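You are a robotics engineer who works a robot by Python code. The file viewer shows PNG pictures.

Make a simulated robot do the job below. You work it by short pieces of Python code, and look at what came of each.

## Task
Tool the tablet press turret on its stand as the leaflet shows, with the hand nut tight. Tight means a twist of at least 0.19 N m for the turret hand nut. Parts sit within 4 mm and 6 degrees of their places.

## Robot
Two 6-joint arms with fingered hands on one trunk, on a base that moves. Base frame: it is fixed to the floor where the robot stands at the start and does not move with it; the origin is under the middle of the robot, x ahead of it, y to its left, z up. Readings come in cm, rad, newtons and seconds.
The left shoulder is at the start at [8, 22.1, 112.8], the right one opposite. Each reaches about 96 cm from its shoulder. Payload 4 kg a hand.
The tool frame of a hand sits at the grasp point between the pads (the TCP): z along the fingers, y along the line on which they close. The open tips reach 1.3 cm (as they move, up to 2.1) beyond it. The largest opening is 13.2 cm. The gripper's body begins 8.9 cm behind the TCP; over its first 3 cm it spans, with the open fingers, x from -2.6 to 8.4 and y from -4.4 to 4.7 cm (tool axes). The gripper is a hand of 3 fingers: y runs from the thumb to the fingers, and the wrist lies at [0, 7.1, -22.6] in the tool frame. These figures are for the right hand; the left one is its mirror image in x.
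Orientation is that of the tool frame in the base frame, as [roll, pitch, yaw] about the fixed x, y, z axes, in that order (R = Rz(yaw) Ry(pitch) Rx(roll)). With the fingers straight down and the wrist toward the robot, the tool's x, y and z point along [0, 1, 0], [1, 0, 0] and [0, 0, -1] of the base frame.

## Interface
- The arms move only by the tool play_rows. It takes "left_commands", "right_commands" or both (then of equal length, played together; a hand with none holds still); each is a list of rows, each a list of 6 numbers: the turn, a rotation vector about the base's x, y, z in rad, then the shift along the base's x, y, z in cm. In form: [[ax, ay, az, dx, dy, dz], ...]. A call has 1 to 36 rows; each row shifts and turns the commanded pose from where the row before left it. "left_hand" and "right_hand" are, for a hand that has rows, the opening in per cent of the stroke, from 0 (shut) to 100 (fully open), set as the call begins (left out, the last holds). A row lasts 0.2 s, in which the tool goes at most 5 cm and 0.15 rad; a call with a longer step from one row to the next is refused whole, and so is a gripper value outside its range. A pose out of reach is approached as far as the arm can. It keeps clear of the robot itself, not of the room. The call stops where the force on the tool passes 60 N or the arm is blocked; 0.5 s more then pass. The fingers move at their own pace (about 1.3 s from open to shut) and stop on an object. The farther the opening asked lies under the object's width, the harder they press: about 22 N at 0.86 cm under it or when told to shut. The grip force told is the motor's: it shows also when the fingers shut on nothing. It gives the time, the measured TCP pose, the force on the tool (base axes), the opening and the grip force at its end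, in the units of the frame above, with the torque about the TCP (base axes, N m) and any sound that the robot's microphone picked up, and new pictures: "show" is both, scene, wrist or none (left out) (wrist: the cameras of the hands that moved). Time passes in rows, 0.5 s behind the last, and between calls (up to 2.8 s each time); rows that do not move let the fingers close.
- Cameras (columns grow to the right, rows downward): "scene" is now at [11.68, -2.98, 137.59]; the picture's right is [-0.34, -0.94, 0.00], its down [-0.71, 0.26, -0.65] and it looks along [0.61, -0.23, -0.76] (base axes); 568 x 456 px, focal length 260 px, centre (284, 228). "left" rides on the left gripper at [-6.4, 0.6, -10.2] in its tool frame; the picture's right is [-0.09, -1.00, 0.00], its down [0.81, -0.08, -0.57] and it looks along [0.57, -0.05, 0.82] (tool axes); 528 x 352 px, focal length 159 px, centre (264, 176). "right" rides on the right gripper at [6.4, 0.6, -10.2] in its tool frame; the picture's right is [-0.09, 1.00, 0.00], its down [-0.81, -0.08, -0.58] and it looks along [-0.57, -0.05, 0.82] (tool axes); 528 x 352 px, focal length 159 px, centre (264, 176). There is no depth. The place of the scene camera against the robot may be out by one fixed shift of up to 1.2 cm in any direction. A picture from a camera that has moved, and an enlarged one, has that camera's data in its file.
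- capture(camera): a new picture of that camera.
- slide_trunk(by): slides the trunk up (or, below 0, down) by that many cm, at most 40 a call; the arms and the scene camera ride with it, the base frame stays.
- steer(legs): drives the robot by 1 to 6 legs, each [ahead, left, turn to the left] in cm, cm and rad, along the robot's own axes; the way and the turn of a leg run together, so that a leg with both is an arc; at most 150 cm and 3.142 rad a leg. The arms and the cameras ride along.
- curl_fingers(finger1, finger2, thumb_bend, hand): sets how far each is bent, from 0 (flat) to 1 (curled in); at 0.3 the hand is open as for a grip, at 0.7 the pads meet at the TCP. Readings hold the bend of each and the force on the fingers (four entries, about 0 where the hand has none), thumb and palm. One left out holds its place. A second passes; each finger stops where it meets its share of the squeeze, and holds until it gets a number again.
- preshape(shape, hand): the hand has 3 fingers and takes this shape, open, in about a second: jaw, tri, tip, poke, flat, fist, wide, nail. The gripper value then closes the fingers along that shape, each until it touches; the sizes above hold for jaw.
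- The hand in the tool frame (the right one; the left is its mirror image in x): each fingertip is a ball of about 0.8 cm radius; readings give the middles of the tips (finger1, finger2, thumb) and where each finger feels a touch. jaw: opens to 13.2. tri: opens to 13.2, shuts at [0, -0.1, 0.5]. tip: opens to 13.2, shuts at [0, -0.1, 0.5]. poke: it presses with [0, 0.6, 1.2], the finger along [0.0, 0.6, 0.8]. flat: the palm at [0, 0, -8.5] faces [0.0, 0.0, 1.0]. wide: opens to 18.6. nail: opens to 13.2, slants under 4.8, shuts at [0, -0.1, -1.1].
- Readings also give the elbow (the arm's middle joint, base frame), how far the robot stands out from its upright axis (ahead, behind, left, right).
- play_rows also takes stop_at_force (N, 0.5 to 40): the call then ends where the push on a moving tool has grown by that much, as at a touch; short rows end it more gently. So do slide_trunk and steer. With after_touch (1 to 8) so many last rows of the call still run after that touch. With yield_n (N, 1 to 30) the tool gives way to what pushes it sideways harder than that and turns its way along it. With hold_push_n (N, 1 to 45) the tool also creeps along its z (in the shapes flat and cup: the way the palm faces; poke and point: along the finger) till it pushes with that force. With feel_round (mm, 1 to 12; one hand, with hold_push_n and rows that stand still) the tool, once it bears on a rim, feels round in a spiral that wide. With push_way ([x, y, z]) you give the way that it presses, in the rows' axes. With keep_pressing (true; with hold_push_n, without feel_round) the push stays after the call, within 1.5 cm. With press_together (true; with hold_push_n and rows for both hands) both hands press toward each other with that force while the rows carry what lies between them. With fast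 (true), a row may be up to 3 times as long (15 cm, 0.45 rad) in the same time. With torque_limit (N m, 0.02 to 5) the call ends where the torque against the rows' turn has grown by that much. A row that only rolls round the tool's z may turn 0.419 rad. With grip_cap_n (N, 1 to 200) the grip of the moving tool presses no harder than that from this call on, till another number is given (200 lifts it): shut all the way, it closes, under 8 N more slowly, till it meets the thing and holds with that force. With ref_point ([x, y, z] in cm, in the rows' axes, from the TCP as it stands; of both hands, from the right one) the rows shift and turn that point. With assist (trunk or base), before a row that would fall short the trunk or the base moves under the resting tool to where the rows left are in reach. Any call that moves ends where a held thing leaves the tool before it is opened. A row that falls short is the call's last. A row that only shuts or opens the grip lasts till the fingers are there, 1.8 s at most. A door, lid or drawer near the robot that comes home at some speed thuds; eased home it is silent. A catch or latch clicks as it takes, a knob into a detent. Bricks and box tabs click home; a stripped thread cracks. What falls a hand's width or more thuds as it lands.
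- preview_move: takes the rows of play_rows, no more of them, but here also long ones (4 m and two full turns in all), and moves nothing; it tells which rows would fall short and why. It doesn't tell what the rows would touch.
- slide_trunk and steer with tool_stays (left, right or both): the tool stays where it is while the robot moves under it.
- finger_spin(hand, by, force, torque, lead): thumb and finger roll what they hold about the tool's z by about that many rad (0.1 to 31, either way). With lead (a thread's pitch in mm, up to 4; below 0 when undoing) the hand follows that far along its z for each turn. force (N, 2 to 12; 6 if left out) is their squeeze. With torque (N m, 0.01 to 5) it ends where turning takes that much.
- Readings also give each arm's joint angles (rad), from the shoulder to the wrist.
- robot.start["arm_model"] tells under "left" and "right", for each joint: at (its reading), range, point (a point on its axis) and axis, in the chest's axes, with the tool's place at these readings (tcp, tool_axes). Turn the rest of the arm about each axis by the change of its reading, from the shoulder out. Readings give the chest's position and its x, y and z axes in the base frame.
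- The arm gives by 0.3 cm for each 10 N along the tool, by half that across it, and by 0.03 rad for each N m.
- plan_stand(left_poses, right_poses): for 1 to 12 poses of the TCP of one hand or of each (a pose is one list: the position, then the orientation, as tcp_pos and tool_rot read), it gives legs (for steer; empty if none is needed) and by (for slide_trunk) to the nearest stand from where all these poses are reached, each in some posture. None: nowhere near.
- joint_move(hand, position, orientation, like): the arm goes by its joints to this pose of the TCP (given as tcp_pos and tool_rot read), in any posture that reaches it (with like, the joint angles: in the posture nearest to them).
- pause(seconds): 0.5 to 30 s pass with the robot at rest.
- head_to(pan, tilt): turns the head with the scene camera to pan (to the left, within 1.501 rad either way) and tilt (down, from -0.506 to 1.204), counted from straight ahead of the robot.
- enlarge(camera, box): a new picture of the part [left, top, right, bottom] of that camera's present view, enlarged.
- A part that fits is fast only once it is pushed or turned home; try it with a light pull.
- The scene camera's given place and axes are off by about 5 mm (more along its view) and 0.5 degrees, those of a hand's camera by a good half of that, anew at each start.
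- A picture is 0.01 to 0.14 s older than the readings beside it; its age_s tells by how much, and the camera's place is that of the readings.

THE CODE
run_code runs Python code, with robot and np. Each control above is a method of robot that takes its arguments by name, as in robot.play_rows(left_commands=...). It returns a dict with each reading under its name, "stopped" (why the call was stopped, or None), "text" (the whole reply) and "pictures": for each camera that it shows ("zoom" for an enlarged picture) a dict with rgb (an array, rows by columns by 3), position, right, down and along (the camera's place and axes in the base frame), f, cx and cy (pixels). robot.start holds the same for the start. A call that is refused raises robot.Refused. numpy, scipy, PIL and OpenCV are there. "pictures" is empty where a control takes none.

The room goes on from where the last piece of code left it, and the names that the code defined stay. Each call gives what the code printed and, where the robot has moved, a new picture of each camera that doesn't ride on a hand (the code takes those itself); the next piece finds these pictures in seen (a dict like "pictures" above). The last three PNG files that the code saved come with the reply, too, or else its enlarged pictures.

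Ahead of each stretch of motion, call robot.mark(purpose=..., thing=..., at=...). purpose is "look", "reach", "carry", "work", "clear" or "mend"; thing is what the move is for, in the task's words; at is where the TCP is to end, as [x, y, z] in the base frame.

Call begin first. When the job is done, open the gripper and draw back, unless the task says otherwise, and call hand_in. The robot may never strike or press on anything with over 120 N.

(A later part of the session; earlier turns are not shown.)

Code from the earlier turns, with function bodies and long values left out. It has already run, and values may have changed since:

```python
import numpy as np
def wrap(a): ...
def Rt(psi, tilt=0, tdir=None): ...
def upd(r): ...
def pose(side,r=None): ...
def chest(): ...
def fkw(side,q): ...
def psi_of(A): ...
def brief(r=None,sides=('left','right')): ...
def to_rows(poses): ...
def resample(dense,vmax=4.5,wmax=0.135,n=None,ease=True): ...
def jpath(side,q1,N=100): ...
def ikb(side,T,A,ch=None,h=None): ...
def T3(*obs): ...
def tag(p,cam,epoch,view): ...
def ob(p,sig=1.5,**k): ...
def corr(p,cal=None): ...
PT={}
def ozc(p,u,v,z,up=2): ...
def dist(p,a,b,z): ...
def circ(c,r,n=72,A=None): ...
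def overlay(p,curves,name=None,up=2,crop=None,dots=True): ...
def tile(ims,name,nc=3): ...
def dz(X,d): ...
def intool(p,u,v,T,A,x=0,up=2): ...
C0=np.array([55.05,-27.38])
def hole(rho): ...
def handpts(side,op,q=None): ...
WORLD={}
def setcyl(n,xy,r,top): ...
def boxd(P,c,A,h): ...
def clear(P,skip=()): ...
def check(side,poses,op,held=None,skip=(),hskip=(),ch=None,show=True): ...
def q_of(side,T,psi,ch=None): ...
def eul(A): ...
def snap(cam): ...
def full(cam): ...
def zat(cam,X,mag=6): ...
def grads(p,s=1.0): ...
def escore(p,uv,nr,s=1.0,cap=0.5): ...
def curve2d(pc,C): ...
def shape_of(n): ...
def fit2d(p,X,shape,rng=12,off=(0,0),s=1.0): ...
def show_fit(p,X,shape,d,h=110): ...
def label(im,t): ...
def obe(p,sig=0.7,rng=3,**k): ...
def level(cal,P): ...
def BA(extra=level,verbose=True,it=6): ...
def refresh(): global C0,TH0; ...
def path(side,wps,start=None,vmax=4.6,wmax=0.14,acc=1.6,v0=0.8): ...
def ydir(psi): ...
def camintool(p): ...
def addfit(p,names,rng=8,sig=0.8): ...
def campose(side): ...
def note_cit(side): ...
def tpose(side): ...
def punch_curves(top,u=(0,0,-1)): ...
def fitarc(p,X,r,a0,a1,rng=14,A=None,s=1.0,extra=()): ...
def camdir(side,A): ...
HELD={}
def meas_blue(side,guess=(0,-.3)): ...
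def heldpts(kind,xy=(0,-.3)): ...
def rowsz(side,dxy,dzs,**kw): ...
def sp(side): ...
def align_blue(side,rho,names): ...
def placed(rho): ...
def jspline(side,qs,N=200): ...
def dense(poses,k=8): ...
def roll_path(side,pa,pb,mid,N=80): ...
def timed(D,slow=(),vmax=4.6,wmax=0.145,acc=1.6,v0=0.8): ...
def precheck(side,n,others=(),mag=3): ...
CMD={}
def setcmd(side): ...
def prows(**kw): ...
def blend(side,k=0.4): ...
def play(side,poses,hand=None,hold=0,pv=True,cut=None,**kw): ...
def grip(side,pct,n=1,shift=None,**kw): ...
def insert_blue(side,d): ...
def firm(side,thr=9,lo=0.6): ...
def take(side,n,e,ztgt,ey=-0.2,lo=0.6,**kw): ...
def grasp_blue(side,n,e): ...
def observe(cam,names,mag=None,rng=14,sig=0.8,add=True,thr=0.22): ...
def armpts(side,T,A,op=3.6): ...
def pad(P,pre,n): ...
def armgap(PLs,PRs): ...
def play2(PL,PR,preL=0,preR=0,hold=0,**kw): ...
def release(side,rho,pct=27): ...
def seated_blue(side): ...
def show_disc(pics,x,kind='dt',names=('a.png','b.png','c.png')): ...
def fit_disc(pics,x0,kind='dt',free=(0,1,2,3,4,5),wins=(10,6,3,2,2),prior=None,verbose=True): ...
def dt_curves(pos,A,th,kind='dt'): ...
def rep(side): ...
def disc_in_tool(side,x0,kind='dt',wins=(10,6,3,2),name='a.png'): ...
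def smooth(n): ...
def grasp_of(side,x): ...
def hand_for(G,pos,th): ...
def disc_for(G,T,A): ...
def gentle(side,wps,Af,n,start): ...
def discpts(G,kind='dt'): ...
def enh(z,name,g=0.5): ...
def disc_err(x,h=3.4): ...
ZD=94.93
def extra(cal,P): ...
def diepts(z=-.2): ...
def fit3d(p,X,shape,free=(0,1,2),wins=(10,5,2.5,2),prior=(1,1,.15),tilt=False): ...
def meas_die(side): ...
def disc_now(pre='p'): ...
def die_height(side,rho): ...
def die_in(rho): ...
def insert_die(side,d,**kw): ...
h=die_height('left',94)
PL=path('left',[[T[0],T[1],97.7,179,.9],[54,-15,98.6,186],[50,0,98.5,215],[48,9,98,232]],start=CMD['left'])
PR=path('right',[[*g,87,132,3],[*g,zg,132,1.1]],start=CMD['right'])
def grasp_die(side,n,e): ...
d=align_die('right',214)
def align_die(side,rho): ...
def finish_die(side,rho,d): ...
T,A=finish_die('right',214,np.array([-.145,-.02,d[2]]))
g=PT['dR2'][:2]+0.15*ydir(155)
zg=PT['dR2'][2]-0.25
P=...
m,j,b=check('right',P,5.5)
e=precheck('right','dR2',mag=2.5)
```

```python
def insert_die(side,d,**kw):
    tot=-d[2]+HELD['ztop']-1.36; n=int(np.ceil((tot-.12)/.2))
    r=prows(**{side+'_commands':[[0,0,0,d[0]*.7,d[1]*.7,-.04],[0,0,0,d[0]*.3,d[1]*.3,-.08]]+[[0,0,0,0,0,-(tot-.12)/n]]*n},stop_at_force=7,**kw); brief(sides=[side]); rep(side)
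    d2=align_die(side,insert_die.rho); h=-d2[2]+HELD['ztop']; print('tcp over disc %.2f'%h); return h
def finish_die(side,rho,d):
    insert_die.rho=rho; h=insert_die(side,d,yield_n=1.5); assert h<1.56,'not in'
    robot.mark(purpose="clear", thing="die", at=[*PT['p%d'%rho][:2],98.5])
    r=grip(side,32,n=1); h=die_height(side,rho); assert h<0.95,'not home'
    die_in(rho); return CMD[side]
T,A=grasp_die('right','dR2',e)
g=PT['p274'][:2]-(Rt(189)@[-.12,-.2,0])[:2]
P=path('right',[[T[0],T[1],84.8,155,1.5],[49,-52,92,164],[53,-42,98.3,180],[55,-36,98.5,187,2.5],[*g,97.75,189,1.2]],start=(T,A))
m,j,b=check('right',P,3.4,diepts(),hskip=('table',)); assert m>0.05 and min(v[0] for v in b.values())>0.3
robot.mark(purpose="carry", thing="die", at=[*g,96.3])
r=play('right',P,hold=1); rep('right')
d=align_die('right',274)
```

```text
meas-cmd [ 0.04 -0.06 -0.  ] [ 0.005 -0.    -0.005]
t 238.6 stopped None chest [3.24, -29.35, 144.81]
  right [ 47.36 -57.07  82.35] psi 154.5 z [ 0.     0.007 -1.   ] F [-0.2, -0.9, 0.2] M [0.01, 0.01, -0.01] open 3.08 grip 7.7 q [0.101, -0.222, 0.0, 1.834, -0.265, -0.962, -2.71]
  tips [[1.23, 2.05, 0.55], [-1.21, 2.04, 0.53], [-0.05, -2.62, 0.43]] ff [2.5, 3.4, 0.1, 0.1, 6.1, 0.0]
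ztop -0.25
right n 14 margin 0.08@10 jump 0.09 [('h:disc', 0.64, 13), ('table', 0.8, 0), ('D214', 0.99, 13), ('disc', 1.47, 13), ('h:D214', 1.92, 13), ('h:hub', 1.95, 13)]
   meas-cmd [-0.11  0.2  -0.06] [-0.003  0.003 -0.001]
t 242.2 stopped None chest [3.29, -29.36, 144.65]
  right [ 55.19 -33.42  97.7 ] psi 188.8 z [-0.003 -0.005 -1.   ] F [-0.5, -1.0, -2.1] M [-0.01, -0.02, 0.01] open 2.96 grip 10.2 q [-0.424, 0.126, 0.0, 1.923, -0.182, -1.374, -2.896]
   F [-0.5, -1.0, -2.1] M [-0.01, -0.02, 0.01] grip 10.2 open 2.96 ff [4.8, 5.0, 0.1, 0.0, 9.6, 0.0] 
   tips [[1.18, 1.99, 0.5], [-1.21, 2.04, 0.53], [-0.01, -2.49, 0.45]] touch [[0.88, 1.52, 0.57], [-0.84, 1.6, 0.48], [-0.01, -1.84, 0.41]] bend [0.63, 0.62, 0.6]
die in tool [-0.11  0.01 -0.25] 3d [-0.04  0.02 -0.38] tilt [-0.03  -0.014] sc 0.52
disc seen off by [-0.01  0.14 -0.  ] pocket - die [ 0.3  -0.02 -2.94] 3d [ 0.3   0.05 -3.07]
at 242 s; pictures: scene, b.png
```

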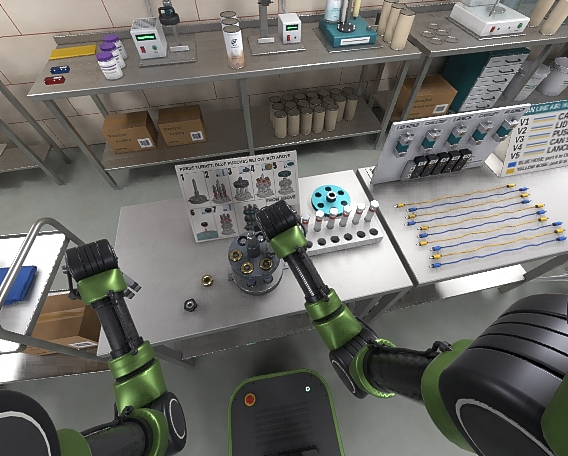

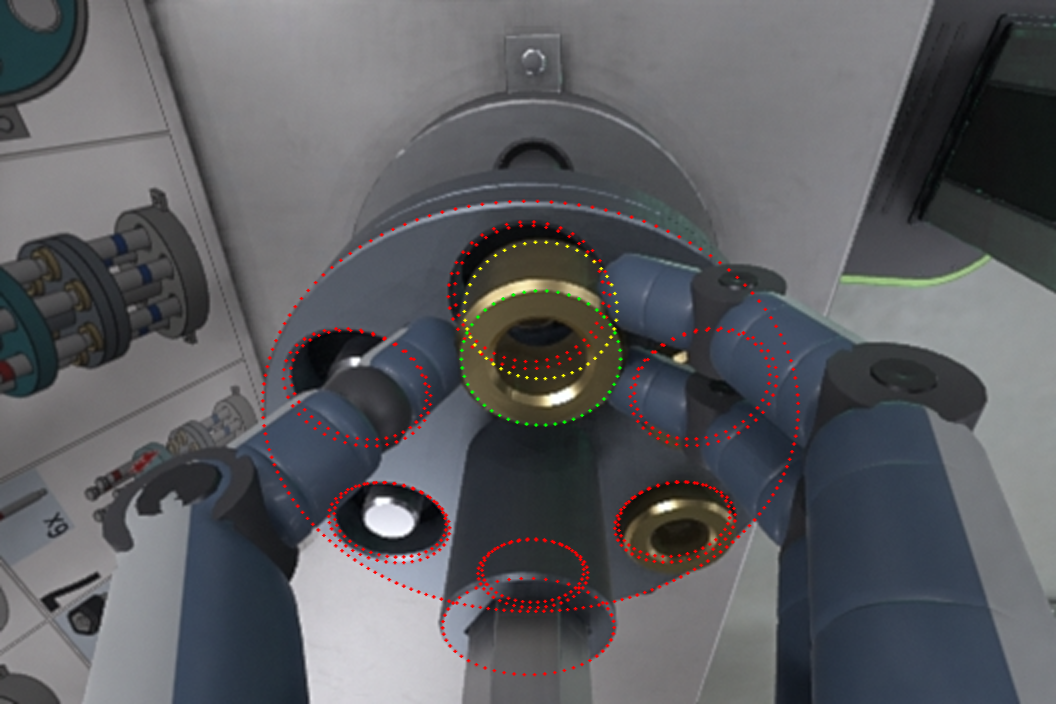

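```python
T,A=finish_die('right',274,d)
g=PT['dR1'][:2]+0.12*ydir(255); zg=PT['dR1'][2]-0.25
Pa=path('right',[[T[0],T[1],97.7,189,.9],[54.5,-41,98.5,180]],start=CMD['right'])
pb=(np.array([g[0]-.5,g[1]-1,92]),Rt(255))
for mid in ([0,-8,3],[2,-9,5],[-2,-9,4]):
    Dr=roll_path('right',Pa[-1],pb,mid); check('right',Dr[::2],5.3)
```

```text
t 244.3 stopped None chest [3.29, -29.37, 144.65]
  right [ 55.46 -33.48  96.48] psi 188.8 z [-0.003 -0.005 -1.   ] F [-0.1, 0.3, -2.3] M [-0.01, -0.02, 0.0] open 2.96 grip 10.3 q [-0.421, 0.12, 0.0, 1.89, -0.18, -1.337, -2.89]
   F [-0.1, 0.3, -2.3] M [-0.01, -0.02, 0.0] grip 10.3 open 2.96 ff [4.8, 5.1, 0.1, 0.1, 9.4, 0.0] 
   tips [[1.18, 1.99, 0.5], [-1.21, 2.04, 0.53], [-0.01, -2.49, 0.45]] touch [[0.87, 1.5, 0.47], [-0.9, 1.6, 0.54], [0.04, -1.89, 0.49]] bend [0.63, 0.62, 0.6]
die in tool [-0.11  0.01 -0.25] 3d [-0.04  0.02 -0.37] tilt [-0.027 -0.013] sc 0.50
disc seen off by [ 0.02  0.11 -0.04] pocket - die [ 0.02 -0.02 -1.68] 3d [ 0.02  0.05 -1.8 ]
tcp over disc 1.43
   meas-cmd [-0.04 -0.02  0.  ] [ 0.    -0.    -0.001]
t 245.3 stopped None chest [3.27, -29.36, 144.65]
  right [ 55.28 -33.55  96.34] psi 188.8 z [-0.003 -0.005 -1.   ] F [0.3, 0.4, -0.3] M [0.01, 0.03, 0.0] open 4.22 grip 0.0 q [-0.421, 0.119, 0.0, 1.888, -0.18, -1.333, -2.89]
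  tips [[1.18, 2.91, 0.52], [-1.24, 2.88, 0.47], [-0.07, -3.02, 0.48]] ff [0.0, 0.0, 0.0, 0.0, 0.0, 0.0]
die top over disc 0.74 score 0.46
right n 40 margin 0.11@0 jump 0.16 [('disc', 3.84, 39), ('D274', 4.38, 39), ('D214', 6.59, 0), ('rack', 7.72, 39), ('r1', 8.16, 4), ('dR1', 8.21, 39)]
right n 40 margin 0.11@0 jump 0.16 [('disc', 3.92, 39), ('D274', 4.43, 39), ('D214', 6.59, 0), ('rack', 7.75, 39), ('r1', 7.89, 4), ('dR1', 8.3, 39)]
right n 40 margin 0.11@0 jump 0.17 [('disc', 3.91, 39), ('D274', 4.45, 39), ('D214', 6.59, 0), ('rack', 7.81, 39), ('dR1', 8.25, 39), ('r1', 8.8, 3)]
at 245 s; pictures: scene, b.png, c.png
```

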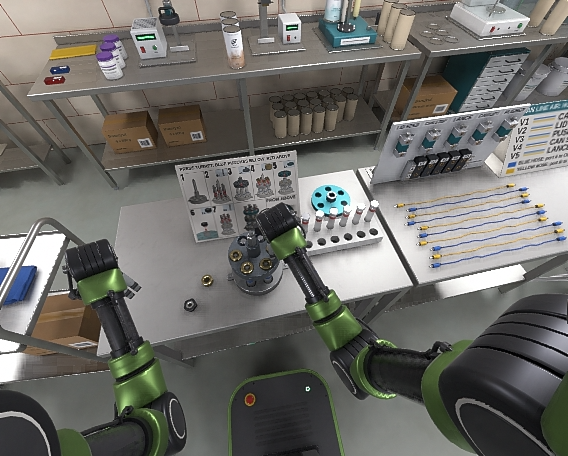

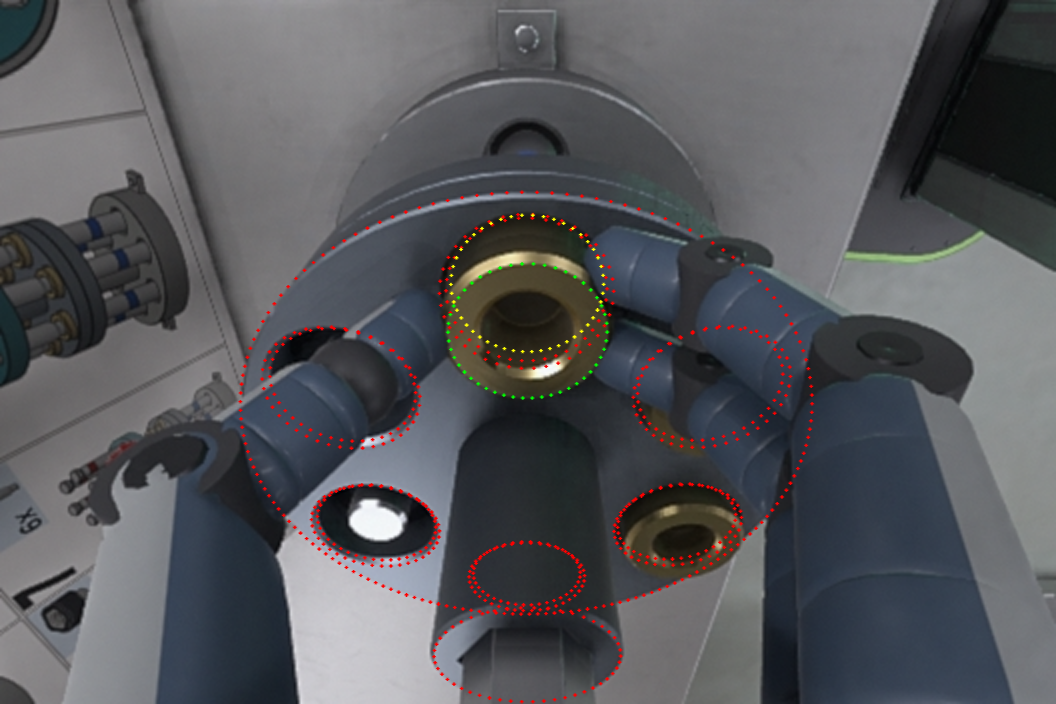

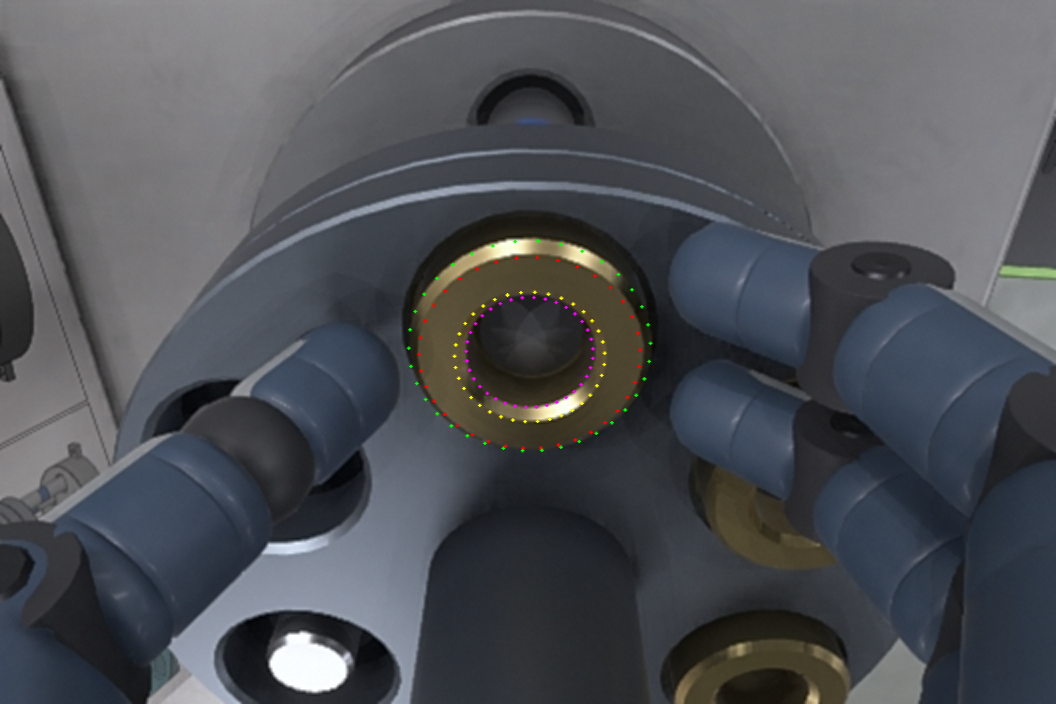

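```python
Dr=roll_path('right',Pa[-1],pb,[0,-6,2])
Pc=path('right',[[*g,86.3,255,3],[*g,zg,255,1.1]],start=pb)
Da,Dc=dense(Pa),dense(Pc); D=Da[:-1]+Dr+Dc[1:]
na=sum(p[0][2]<97.7 for p in Da); nc=sum(p[0][2]<86.3 for p in Dc)
P1=timed(D,[(0,na,.9),(len(D)-nc,len(D),1.1)])
m,j,b=check('right',P1,5.3); assert m>0.05 and min(v[0] for k,v in b.items() if k not in('D274','D214','disc'))>0.4
print([ (i,round(p[0][2],1)) for i,p in enumerate(P1)][-14:])
robot.mark(purpose="reach", thing="die", at=[*g,zg])
k=min(36,len(P1)-11)
r=play('right',P1[:k+1]); CMD['right']=P1[k]
r=play('right',P1[k:],hand=40)
e=precheck('right','dR1',mag=2.5)
```

```text
right n 47 margin 0.10@2 jump 0.17 [('D214', -0.29, 0), ('disc', 0.09, 0), ('dR1', 0.66, 46), ('table', 0.78, 46), ('D274', 0.83, 0), ('hex', 1.61, 0)]
[(33, np.float64(94.6)), (34, np.float64(94.3)), (35, np.float64(94.0)), (36, np.float64(93.6)), (37, np.float64(93.3)), (38, np.float64(92.9)), (39, np.float64(92.5)), (40, np.float64(92.1)), (41, np.float64(89.2)), (42, np.float64(86.7)), (43, np.float64(85.5)), (44, np.float64(84.4)), (45, np.float64(83.3)), (46, np.float64(82.4))]
   meas-cmd [-0.23  0.14 -0.07] [0.002 0.004 0.005]
t 253.1 stopped None chest [3.27, -29.28, 144.76]
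  right [ 53.28 -48.59  93.6 ] psi 279.1 z [ 0.396 -0.102 -0.912] F [1.1, 0.4, 0.7] M [-0.01, 0.02, 0.0] open 4.27 grip 0.0 q [0.061, -0.082, 0.0, 2.011, 0.595, -1.691, 1.332]
   meas-cmd [-0.05  0.05  0.16] [0.006 0.001 0.001]
t 255.6 stopped None chest [3.31, -29.29, 144.76]
  right [ 53.55 -45.68  82.46] psi 255.0 z [-0.001  0.005 -1.   ] F [0.4, 0.3, 0.1] M [0.02, -0.02, 0.03] open 5.33 grip 0.0 q [0.04, 0.063, 0.0, 1.548, 0.688, -1.457, 1.772]
tcp [ 53.68 -45.74  82.55] dR1 in tool [ 0.2  -0.12 -0.09] [[1.2, 3.38, 0.52], [-1.19, 3.4, 0.51], [-0.04, -3.58, 0.38]]
at 256 s; pictures: scene, a.png
```

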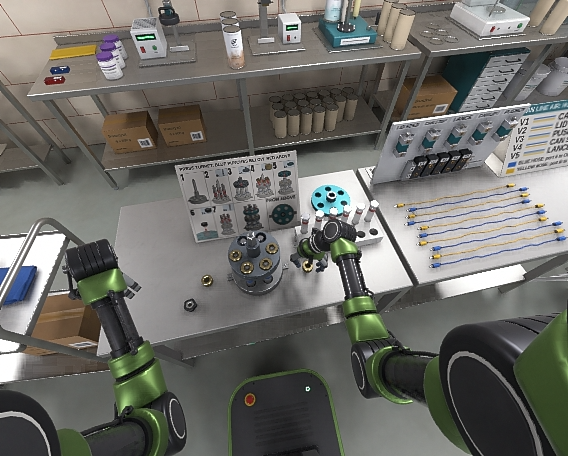

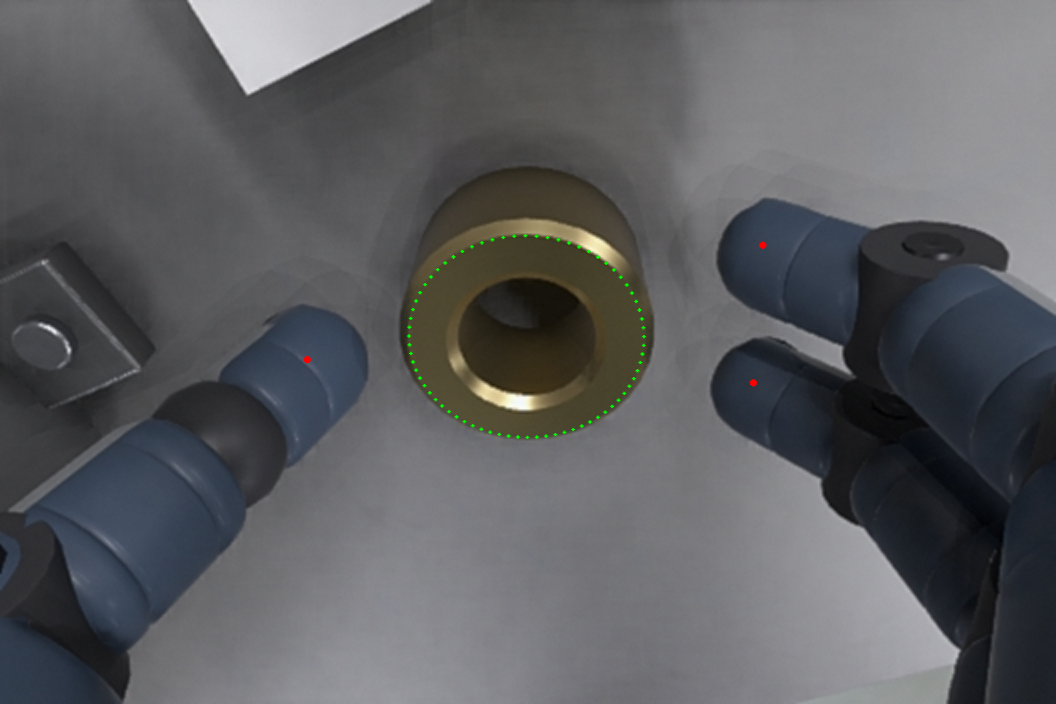

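```python
T,A=grasp_die('right','dR1',e)
g=PT['p334'][:2]-(Rt(253)@[-.1,-.1,0])[:2]
P=path('right',[[T[0],T[1],86,255,1.8],[55.5,-44.5,93.5,250],[59.3,-39,98.4,246],[60.6,-33,98.6,251,2.5],[*g,97.75,253,1.2]],start=(T,A))
m,j,b=check('right',P,3.4,diepts(),hskip=('table',)); assert m>0.05 and min(v[0] for v in b.values())>0.3
robot.mark(purpose="carry", thing="die", at=[*g,96.3])
r=play('right',P,hold=1); rep('right')
d=align_die('right',334)
```

```text
meas-cmd [-0.27  0.06 -0.05] [ 0.003 -0.     0.001]
t 257.4 stopped None chest [3.31, -29.28, 144.76]
  right [ 53.74 -46.01  82.39] psi 255.0 z [ 0.001  0.004 -1.   ] F [0.4, 0.7, 0.7] M [-0.02, 0.01, 0.0] open 3.2 grip 7.5 q [0.044, 0.066, 0.0, 1.541, 0.688, -1.456, 1.768]
  tips [[1.14, 1.98, 0.44], [-1.25, 1.95, 0.51], [0.04, -2.91, 0.43]] ff [3.0, 2.5, 0.1, 0.1, 5.2, 0.1]
ztop -0.24
right n 13 margin 0.38@5 jump 0.13 [('h:disc', 0.64, 12), ('table', 0.84, 0), ('D274', 1.08, 12), ('disc', 1.47, 12), ('h:D274', 1.61, 9), ('h:hub', 1.94, 12)]
   meas-cmd [-0.25  0.05 -0.26] [ 0.008  0.006 -0.002]
t 260.9 stopped None chest [3.36, -29.26, 144.64]
  right [ 60.17 -30.22  97.64] psi 252.9 z [-0.005  0.01  -1.   ] F [0.3, -0.5, -1.4] M [0.03, -0.01, 0.0] open 3.12 grip 10.0 q [-0.288, 0.332, 0.0, 1.635, 0.571, -1.532, 2.272]
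   F [0.3, -0.5, -1.4] M [0.03, -0.01, 0.0] grip 10.0 open 3.12 ff [5.0, 4.6, 0.1, 0.0, 9.2, 0.0] 
   tips [[1.19, 1.9, 0.57], [-1.2, 1.8, 0.46], [0.01, -2.77, 0.3]] touch [[1.01, 1.39, 0.51], [-0.9, 1.3, 0.5], [0.11, -2.22, 0.43]] bend [0.63, 0.64, 0.57]
die in tool [ 0.11 -0.24 -0.24] 3d [ 0.12 -0.23 -0.24] tilt [0.031 0.024] sc 0.44
disc seen off by [-0.06 -0.03 -0.09] pocket - die [-0.05 -0.15 -2.83] 3d [-0.06 -0.14 -2.83]
at 261 s; pictures: scene, b.png
```

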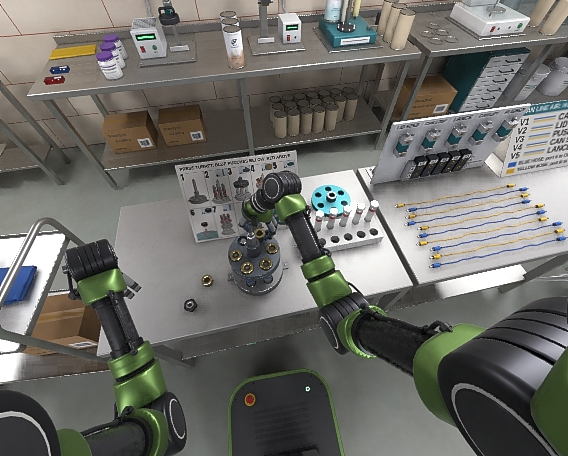

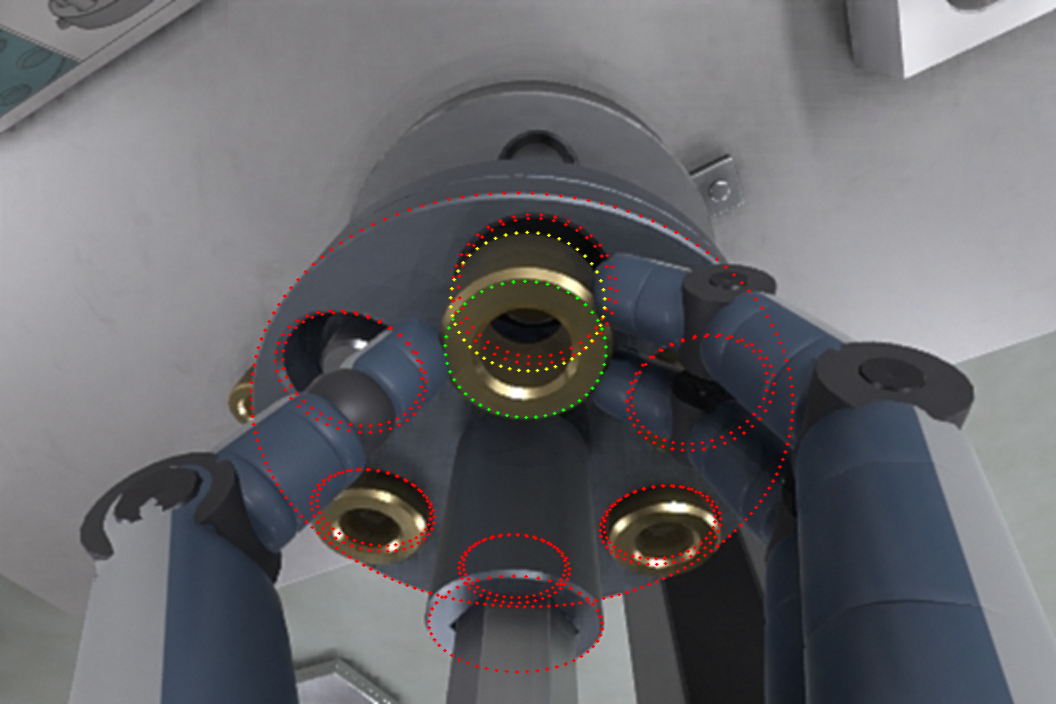

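```python
import inspect
robot.mark(purpose="carry", thing="die", at=[*PT['p334'][:2],96.3])
T,A=finish_die('right',334,d)
print(T); print(WORLD.keys())
```

```text
t 263.0 stopped None chest [3.39, -29.26, 144.63]
  right [ 60.   -30.45  96.36] psi 252.9 z [-0.003  0.008 -1.   ] F [1.6, -0.4, -0.5] M [-0.02, -0.01, 0.0] open 3.22 grip 10.6 q [-0.284, 0.319, 0.0, 1.618, 0.574, -1.51, 2.253]
   F [1.6, -0.4, -0.5] M [-0.02, -0.01, 0.0] grip 10.6 open 3.22 ff [5.2, 4.0, 0.1, 0.0, 9.0, 0.0] 
   tips [[1.19, 1.9, 0.57], [-1.2, 1.8, 0.46], [-0.02, -2.9, 0.5]] touch [[1.05, 1.29, 0.47], [-0.96, 1.25, 0.53], [0.03, -2.08, 0.44]] bend [0.63, 0.64, 0.58]
die in tool [ 0.14 -0.28 -0.24] 3d [ 0.15 -0.28 -0.25] tilt [0.008 0.021] sc 0.43
disc seen off by [-0.03  0.09  0.04] pocket - die [-0.04  0.06 -1.68] 3d [-0.05  0.06 -1.68]
tcp over disc 1.43
   meas-cmd [-0.04  0.05 -0.03] [ 0.  0. -0.]
t 264.3 stopped None chest [3.34, -29.26, 144.64]
  right [ 60.   -30.51  96.3 ] psi 252.9 z [-0.003  0.008 -1.   ] F [-0.7, -0.2, 0.1] M [0.01, 0.0, -0.01] open 4.27 grip 0.1 q [-0.284, 0.319, 0.0, 1.616, 0.572, -1.508, 2.253]
  tips [[1.24, 2.92, 0.53], [-1.17, 2.95, 0.55], [0.09, -3.1, 0.34]] ff [0.1, 0.0, 0.1, 0.0, 0.0, 0.0]
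die top over disc 0.78 score 0.44
[ 60.05177451 -30.33428419  96.4706635 ]
dict_keys(['thread', 'hex', 'collar', 'stand', 'r1', 'r2', 'r3', 'r4', 'r5', 'r6', 'dL1', 'nut', 'teal', 'tealhub', 'disc', 'hub', 'D154', 'D94', 'D214', 'D274', 'D334'])
at 264 s; pictures: scene, b.png, c.png
```

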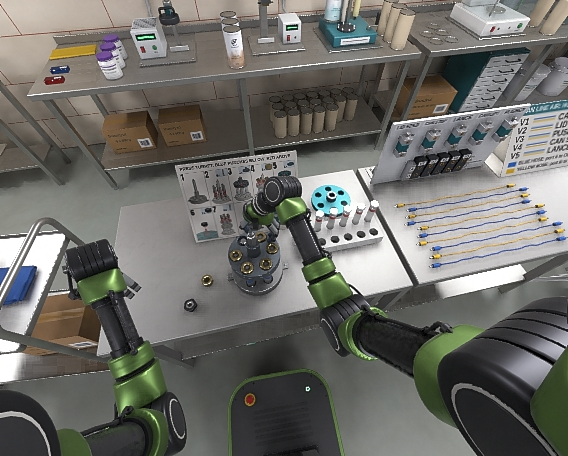

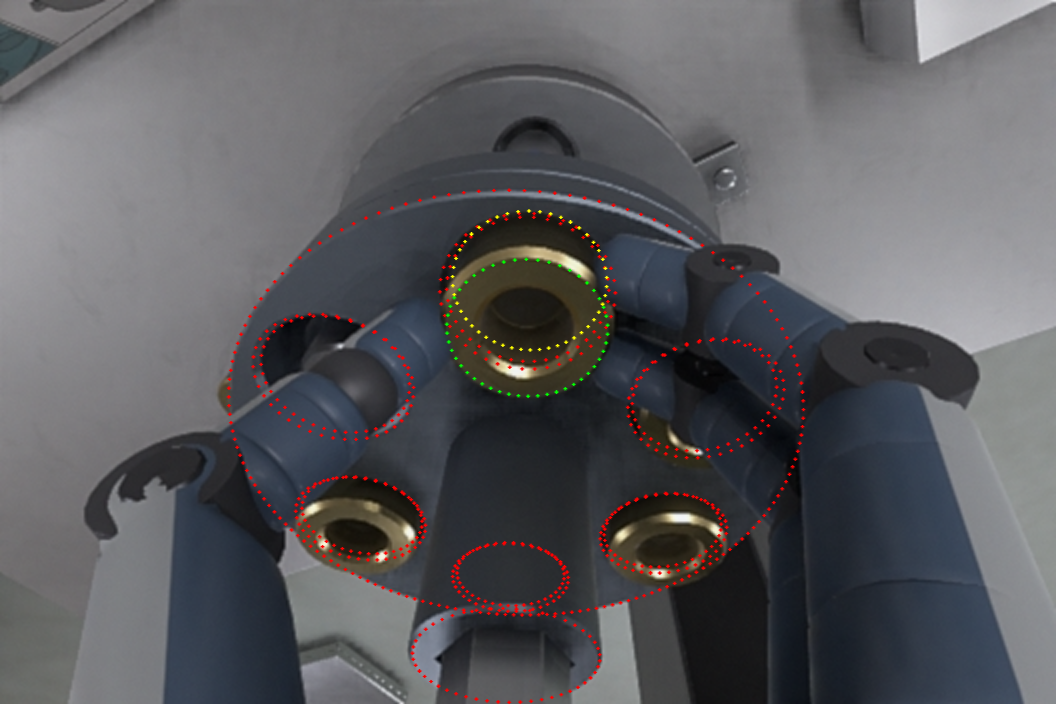

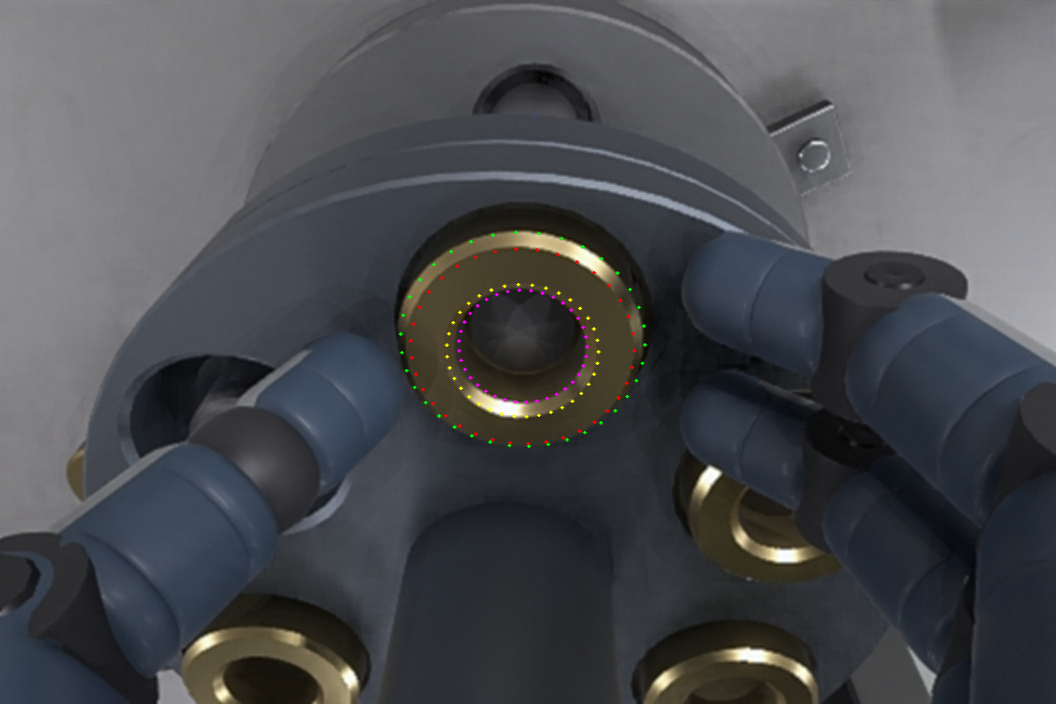

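```python
print(PT['dL1'],HELD,WORLD['dL1'],WORLD['nut'])
X=PT['dL1']
for ps in (250,265,280,292):
    off=Rt(ps)@np.array([0,-.1,0])
    W=[[T[0],T[1],98.6,253,1.5],[61.2,-25,99.3,min(ps,285)],[58,-16.5,98,ps],[X[0]+.3,X[1]-.4,89,ps],[X[0],X[1],85,ps,3],[X[0],X[1],X[2]-.25,ps,1.2]]
    P=path('right',W,start=CMD['right']); check('right',P,5.5,skip=('dL1',))
    print(ps,q_of('right',[X[0],X[1],82.4],ps) if True else '')
```

```text
[53.71716119 -9.65562419 82.64766897] {'top': array([-0.18871394, -0.25941252, -0.67767792]), 'low': array([-0.04102658, -0.80214273, 11.94242075]), 'ztop': -0.24228202875561067} (array([53.71256275, -9.64674236]), 1.91, np.float64(82.65016211018893)) (array([45.71759802, -4.05111096]), 2.2, 82.6)
right n 14 margin 0.44@8 jump 0.11 [('D274', -0.34, 0), ('disc', 0.16, 0), ('hub', 0.2, 4), ('hex', 0.21, 4), ('D334', 0.68, 0), ('table', 0.79, 13)]
250 ([-0.71, 0.45, 0.0, 1.01, 0.42, -0.87, 2.46], 0.54)
right n 14 margin 0.42@3 jump 0.11 [('D274', -0.34, 0), ('disc', 0.16, 0), ('hex', 0.59, 5), ('D334', 0.68, 0), ('table', 0.79, 13), ('hub', 0.91, 5)]
265 ([-0.68, 0.49, 0.0, 0.94, 0.58, -0.99, 2.13], 0.87)
right n 16 margin 0.30@6 jump 0.11 [('D274', -0.34, 0), ('disc', 0.16, 0), ('D334', 0.68, 0), ('table', 0.79, 15), ('D94', 1.18, 8), ('hex', 1.47, 15)]
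280 ([-0.66, 0.55, 0.0, 0.84, 0.68, -1.12, 1.85], 0.81)
right n 17 margin 0.24@7 jump 0.10 [('D274', -0.34, 0), ('disc', 0.16, 0), ('D334', 0.68, 0), ('table', 0.79, 16), ('hex', 1.36, 16), ('D94', 1.53, 9)]
292 ([-0.65, 0.62, 0.0, 0.73, 0.72, -1.22, 1.64], 0.7)
at 264 s; pictures: none, as the robot has not moved
```

```python
X=PT['dL1']; ps=280
robot.mark(purpose="reach", thing="die", at=[X[0],X[1],X[2]-.25])
W=[[T[0],T[1],98.6,253,1.5],[61.6,-25,99.0,280],[58.3,-16.5,97.5,ps],[X[0]+.5,X[1]-.2,90,ps],[X[0],X[1],86,ps,3]]
P=path('right',W,start=CMD['right']); check('right',P[2:],4.3,skip=('dL1',))
play('right',P)
e=precheck('right','dL1',mag=2.5)
```

```text
right n 12 margin 0.30@4 jump 0.10 [('disc', 1.29, 6), ('D94', 1.3, 6), ('D274', 1.73, 0), ('D334', 1.8, 2), ('hub', 2.23, 5), ('hex', 2.44, 11)]
   meas-cmd [-0.14 -0.09 -0.29] [-0.007 -0.004  0.004]
t 267.5 stopped None chest [3.34, -29.15, 144.8]
  right [53.62 -9.9  85.67] psi 280.3 z [ 0.003 -0.006 -1.   ] F [-0.6, -0.2, -0.3] M [-0.01, 0.03, -0.01] open 4.29 grip 0.1 q [-0.665, 0.504, 0.0, 1.021, 0.637, -1.225, 1.934]
tcp [53.58 -9.75 85.71] dL1 in tool [ 0.23 -0.18  3.06] [[1.24, 2.92, 0.53], [-1.17, 2.95, 0.55], [0.09, -3.1, 0.34]]
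at 267 s; pictures: scene, a.png
```

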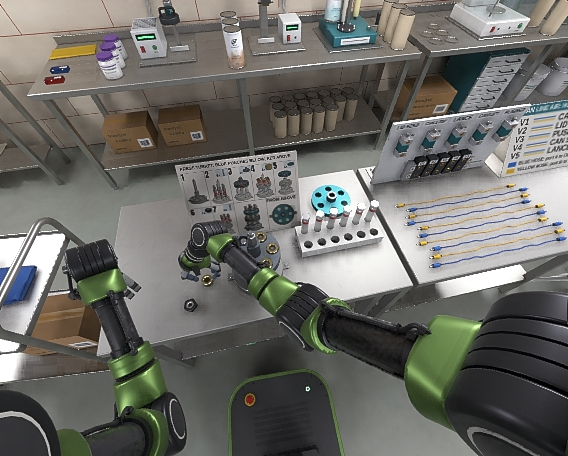

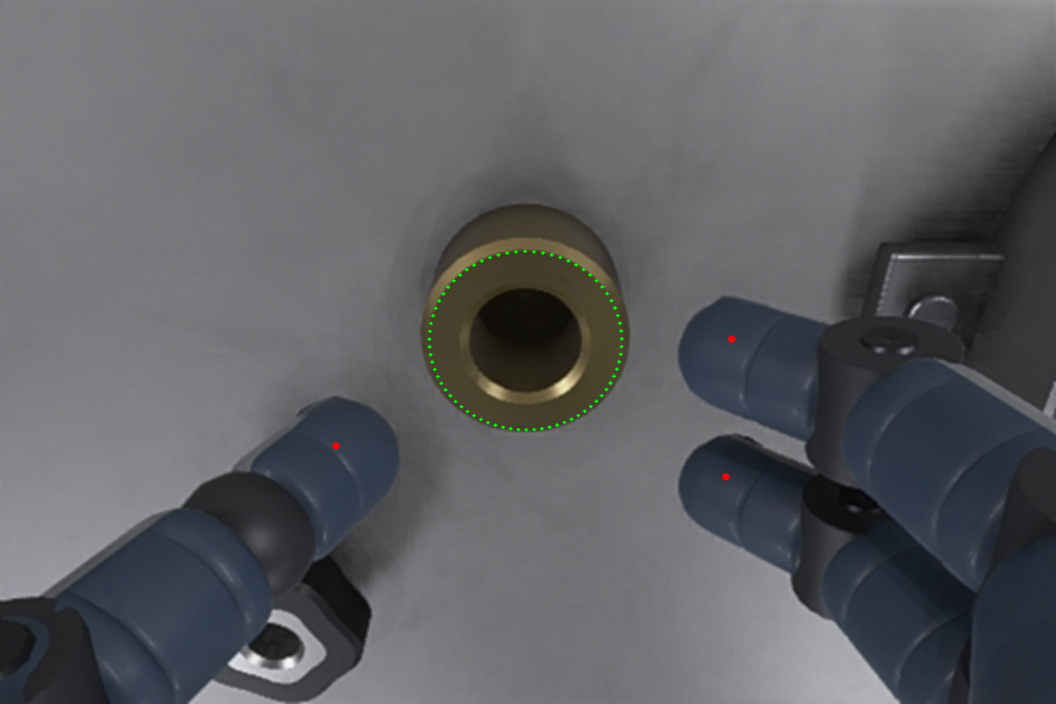

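```python
T,A=CMD['right']; Tn=tpose('right')[0]
tgt=Tn+A@np.array([e[0],e[1]+.1,e[2]+.25]); dlt=tgt-Tn
P=path('right',[[*(T+dlt*[1,1,.4]),280,1.4],[*(T+dlt),280,1.0]],start=CMD['right']); check('right',P,5.5,skip=('dL1',))
play('right',P,hand=42)
e=precheck('right','dL1',mag=2.5)
if abs(e[0])<.45 and abs(e[1])<.6 and abs(e[2]+.25)<.45:
    T,A=grasp_die('right','dL1',e)
    pk=PT['p34']
    W=[[T[0],T[1]+.1,85.5,280,2.5],[T[0]+.6,T[1]-.3,93,280],[56.5,-14,99,283],[59.5,-21.5,99,290],[pk[0]+.1,pk[1],98.4,290,2],[pk[0]+.1,pk[1]-.1,97.75,290,1]]
    P=path('right',W,start=CMD['right']); check('right',P,3.3,held=diepts(),hskip=('table',))
```

```text
right n 5 margin 0.79@0 jump 0.05 [('table', 0.96, 4), ('hex', 1.51, 4), ('disc', 1.83, 0), ('thread', 2.16, 4), ('D94', 2.49, 0), ('stand', 2.51, 4)]
   meas-cmd [-0.16  0.02 -0.11] [ 0.001 -0.005  0.003]
t 268.8 stopped None chest [3.35, -29.14, 144.8]
  right [53.82 -9.59 82.53] psi 280.1 z [ 0.002 -0.001 -1.   ] F [-0.1, -0.1, -0.8] M [0.0, -0.03, -0.02] open 5.49 grip 0.0 q [-0.665, 0.539, 0.0, 0.867, 0.675, -1.127, 1.854]
tcp [53.72 -9.56 82.46] dL1 in tool [ 0.07  0.08 -0.19] [[1.22, 3.58, 0.47], [-1.22, 3.52, 0.5], [-0.03, -3.55, 0.35]]
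   meas-cmd [-0.12 -0.01 -0.09] [-0.    -0.003  0.001]
t 270.5 stopped None chest [3.34, -29.14, 144.8]
  right [53.8  -9.61 82.49] psi 280.1 z [ 0.002 -0.001 -1.   ] F [0.3, 0.7, -0.2] M [-0.01, 0.01, 0.0] open 3.21 grip 9.9 q [-0.665, 0.539, 0.0, 0.867, 0.675, -1.127, 1.852]
  tips [[1.2, 2.32, 0.57], [-1.22, 2.27, 0.51], [-0.01, -2.38, 0.28]] ff [4.6, 3.8, 0.1, 0.1, 8.5, 0.0]
ztop -0.17
right n 11 margin 0.21@9 jump 0.13 [('h:disc', 0.64, 10), ('table', 0.92, 0), ('D334', 0.97, 10), ('disc', 1.47, 10), ('hex', 1.55, 0), ('h:D94', 1.61, 7)]
at 271 s; pictures: scene, a.png
```

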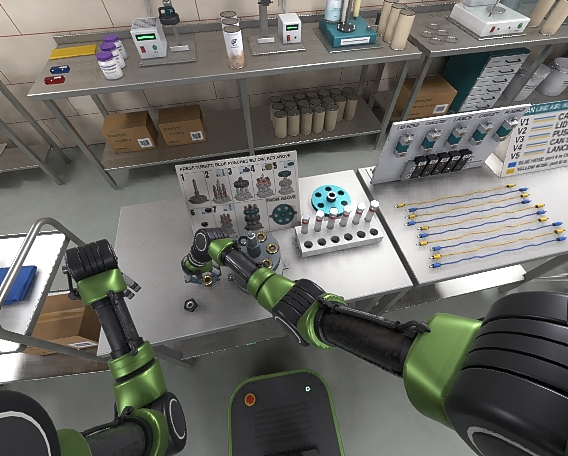

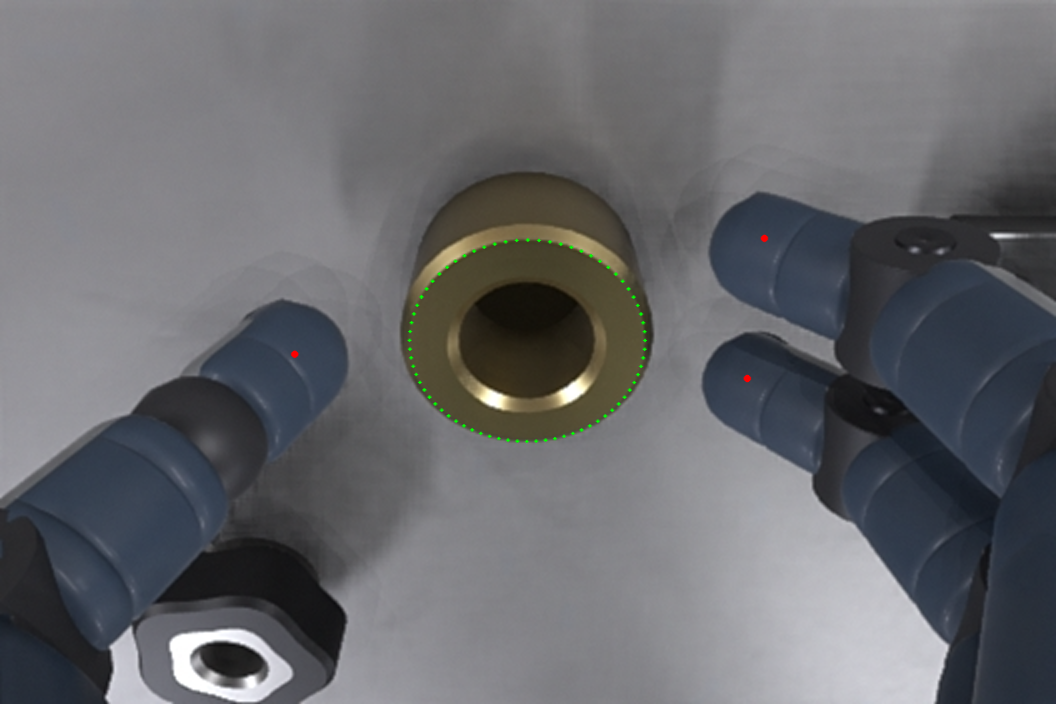

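```python
for ps in (290,296,302): print(ps,q_of('right',[pk[0],pk[1],98.5],ps))
ps=296
W=[[T[0],T[1]+.1,85.5,280,2.5],[T[0]+.6,T[1]-.3,93,280],[56.5,-14,98.8,284],[59.5,-21.5,98.8,ps-1],[pk[0]+.1,pk[1],98.3,ps,2],[pk[0]+.1,pk[1]-.1,97.75,ps,1]]
P=path('right',W,start=CMD['right']); m,j,b=check('right',P,3.3,held=diepts(),hskip=('table',))
assert m>0.14
robot.mark(purpose="carry", thing="die", at=[*pk[:2],96.3])
play('right',P); rep('right'); d=align_die('right',34)
```

```text
290 ([-0.37, 0.5, 0.0, 1.39, 0.72, -1.8, 1.8], 0.21)
296 ([-0.37, 0.52, 0.0, 1.36, 0.73, -1.86, 1.72], 0.15)
302 ([-0.37, 0.54, 0.0, 1.32, 0.73, -1.91, 1.63], 0.1)
right n 11 margin 0.16@9 jump 0.13 [('h:disc', 0.64, 10), ('table', 0.92, 0), ('D334', 0.94, 10), ('h:D94', 1.47, 7), ('disc', 1.47, 10), ('hex', 1.55, 0)]
   meas-cmd [ 0.09 -0.14  0.  ] [-0.005  0.002  0.001]
t 273.1 stopped None chest [3.38, -29.19, 144.8]
  right [ 60.13 -24.62  97.91] psi 296.1 z [-0.002 -0.004 -1.   ] F [-0.8, -0.1, -1.0] M [0.01, 0.02, -0.01] open 3.16 grip 10.0 q [-0.368, 0.518, 0.0, 1.354, 0.726, -1.852, 1.709]
   F [-0.8, -0.1, -1.0] M [0.01, 0.02, -0.01] grip 10.0 open 3.16 ff [4.8, 3.8, 0.0, 0.0, 8.3, 0.1] 
   tips [[1.24, 2.28, 0.55], [-1.22, 2.27, 0.51], [-0.01, -2.38, 0.28]] touch [[1.0, 1.86, 0.57], [-0.77, 1.88, 0.5], [-0.06, -1.69, 0.39]] bend [0.61, 0.61, 0.6]
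die in tool [ 0.07  0.2  -0.17] 3d [ 0.09  0.21 -0.2 ] tilt [0.014 0.017] sc 0.47
disc seen off by [ 0.04 -0.02 -0.1 ] pocket - die [-0.29  0.37 -3.02] 3d [-0.32  0.37 -3.06]
at 273 s; pictures: scene, b.png
```

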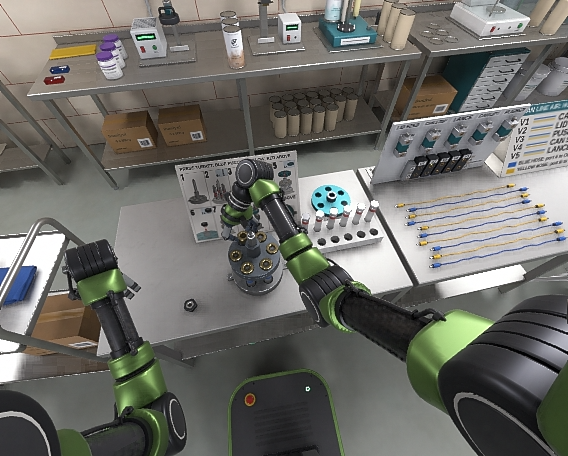

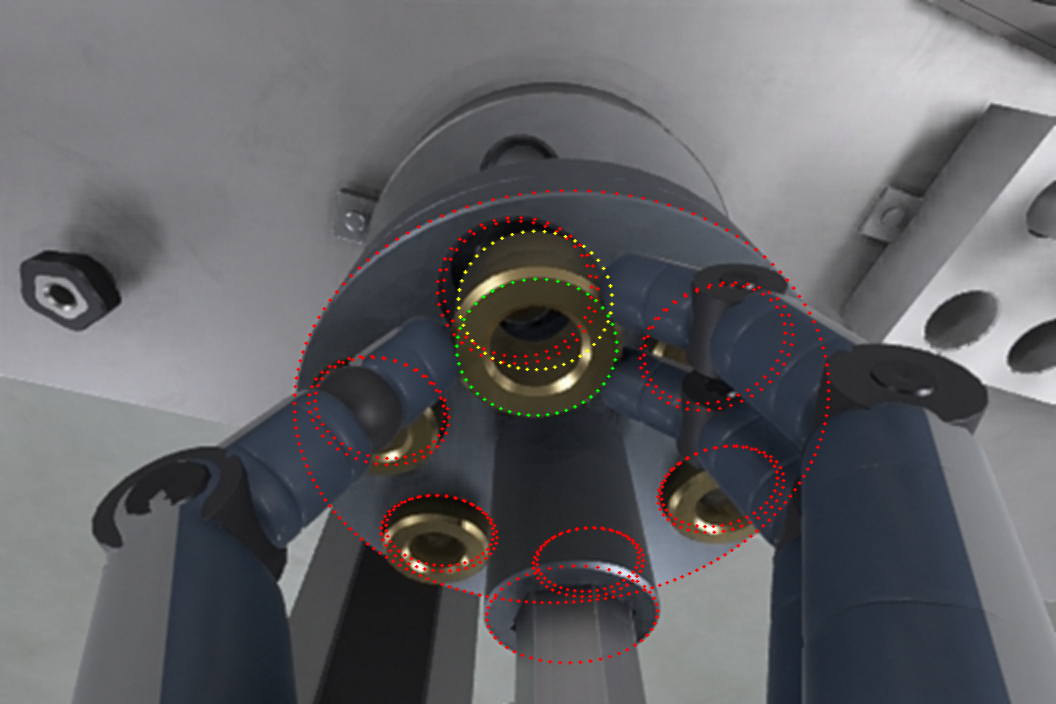

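```python
insert_die.rho=34; h=insert_die('right',d,yield_n=1.5)
if h<1.56:
    robot.mark(purpose="clear", thing="die", at=[*PT['p34'][:2],98.5])
    r=grip('right',31,n=1); h=die_height('right',34); assert h<0.95,'not home'
    die_in(34)
```

```text
t 275.3 stopped None chest [3.39, -29.2, 144.8]
  right [ 59.86 -24.28  96.37] psi 296.1 z [-0.002 -0.004 -1.   ] F [0.6, 0.2, -0.7] M [-0.01, 0.05, -0.02] open 3.15 grip 10.0 q [-0.377, 0.506, 0.0, 1.33, 0.719, -1.819, 1.689]
   F [0.6, 0.2, -0.7] M [-0.01, 0.05, -0.02] grip 10.0 open 3.15 ff [5.2, 4.0, 0.0, 0.1, 8.3, 0.0] 
   tips [[1.24, 2.28, 0.55], [-1.22, 2.27, 0.51], [-0.01, -2.38, 0.28]] touch [[1.02, 1.87, 0.5], [-0.78, 1.95, 0.44], [-0.06, -1.71, 0.4]] bend [0.61, 0.61, 0.6]
die in tool [ 0.08  0.2  -0.17] 3d [ 0.09  0.21 -0.21] tilt [0.015 0.01 ] sc 0.45
disc seen off by [ 0.03 -0.02 -0.04] pocket - die [-0.06  0.01 -1.55] 3d [-0.08  0.01 -1.59]
tcp over disc 1.38
   meas-cmd [-0.01  0.   -0.03] [ 0. -0. -0.]
t 276.3 stopped None chest [3.37, -29.2, 144.8]
  right [ 59.84 -24.27  96.34] psi 296.1 z [-0.002 -0.004 -1.   ] F [0.3, -0.1, 0.2] M [-0.03, 0.04, -0.01] open 4.07 grip 0.2 q [-0.377, 0.506, 0.0, 1.328, 0.719, -1.819, 1.689]
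  tips [[1.18, 2.94, 0.45], [-1.2, 2.85, 0.54], [0.08, -2.88, 0.35]] ff [0.1, 0.1, 0.1, 0.1, 0.0, 0.0]
die top over disc 0.78 score 0.45
at 276 s; pictures: scene, b.png, c.png
```

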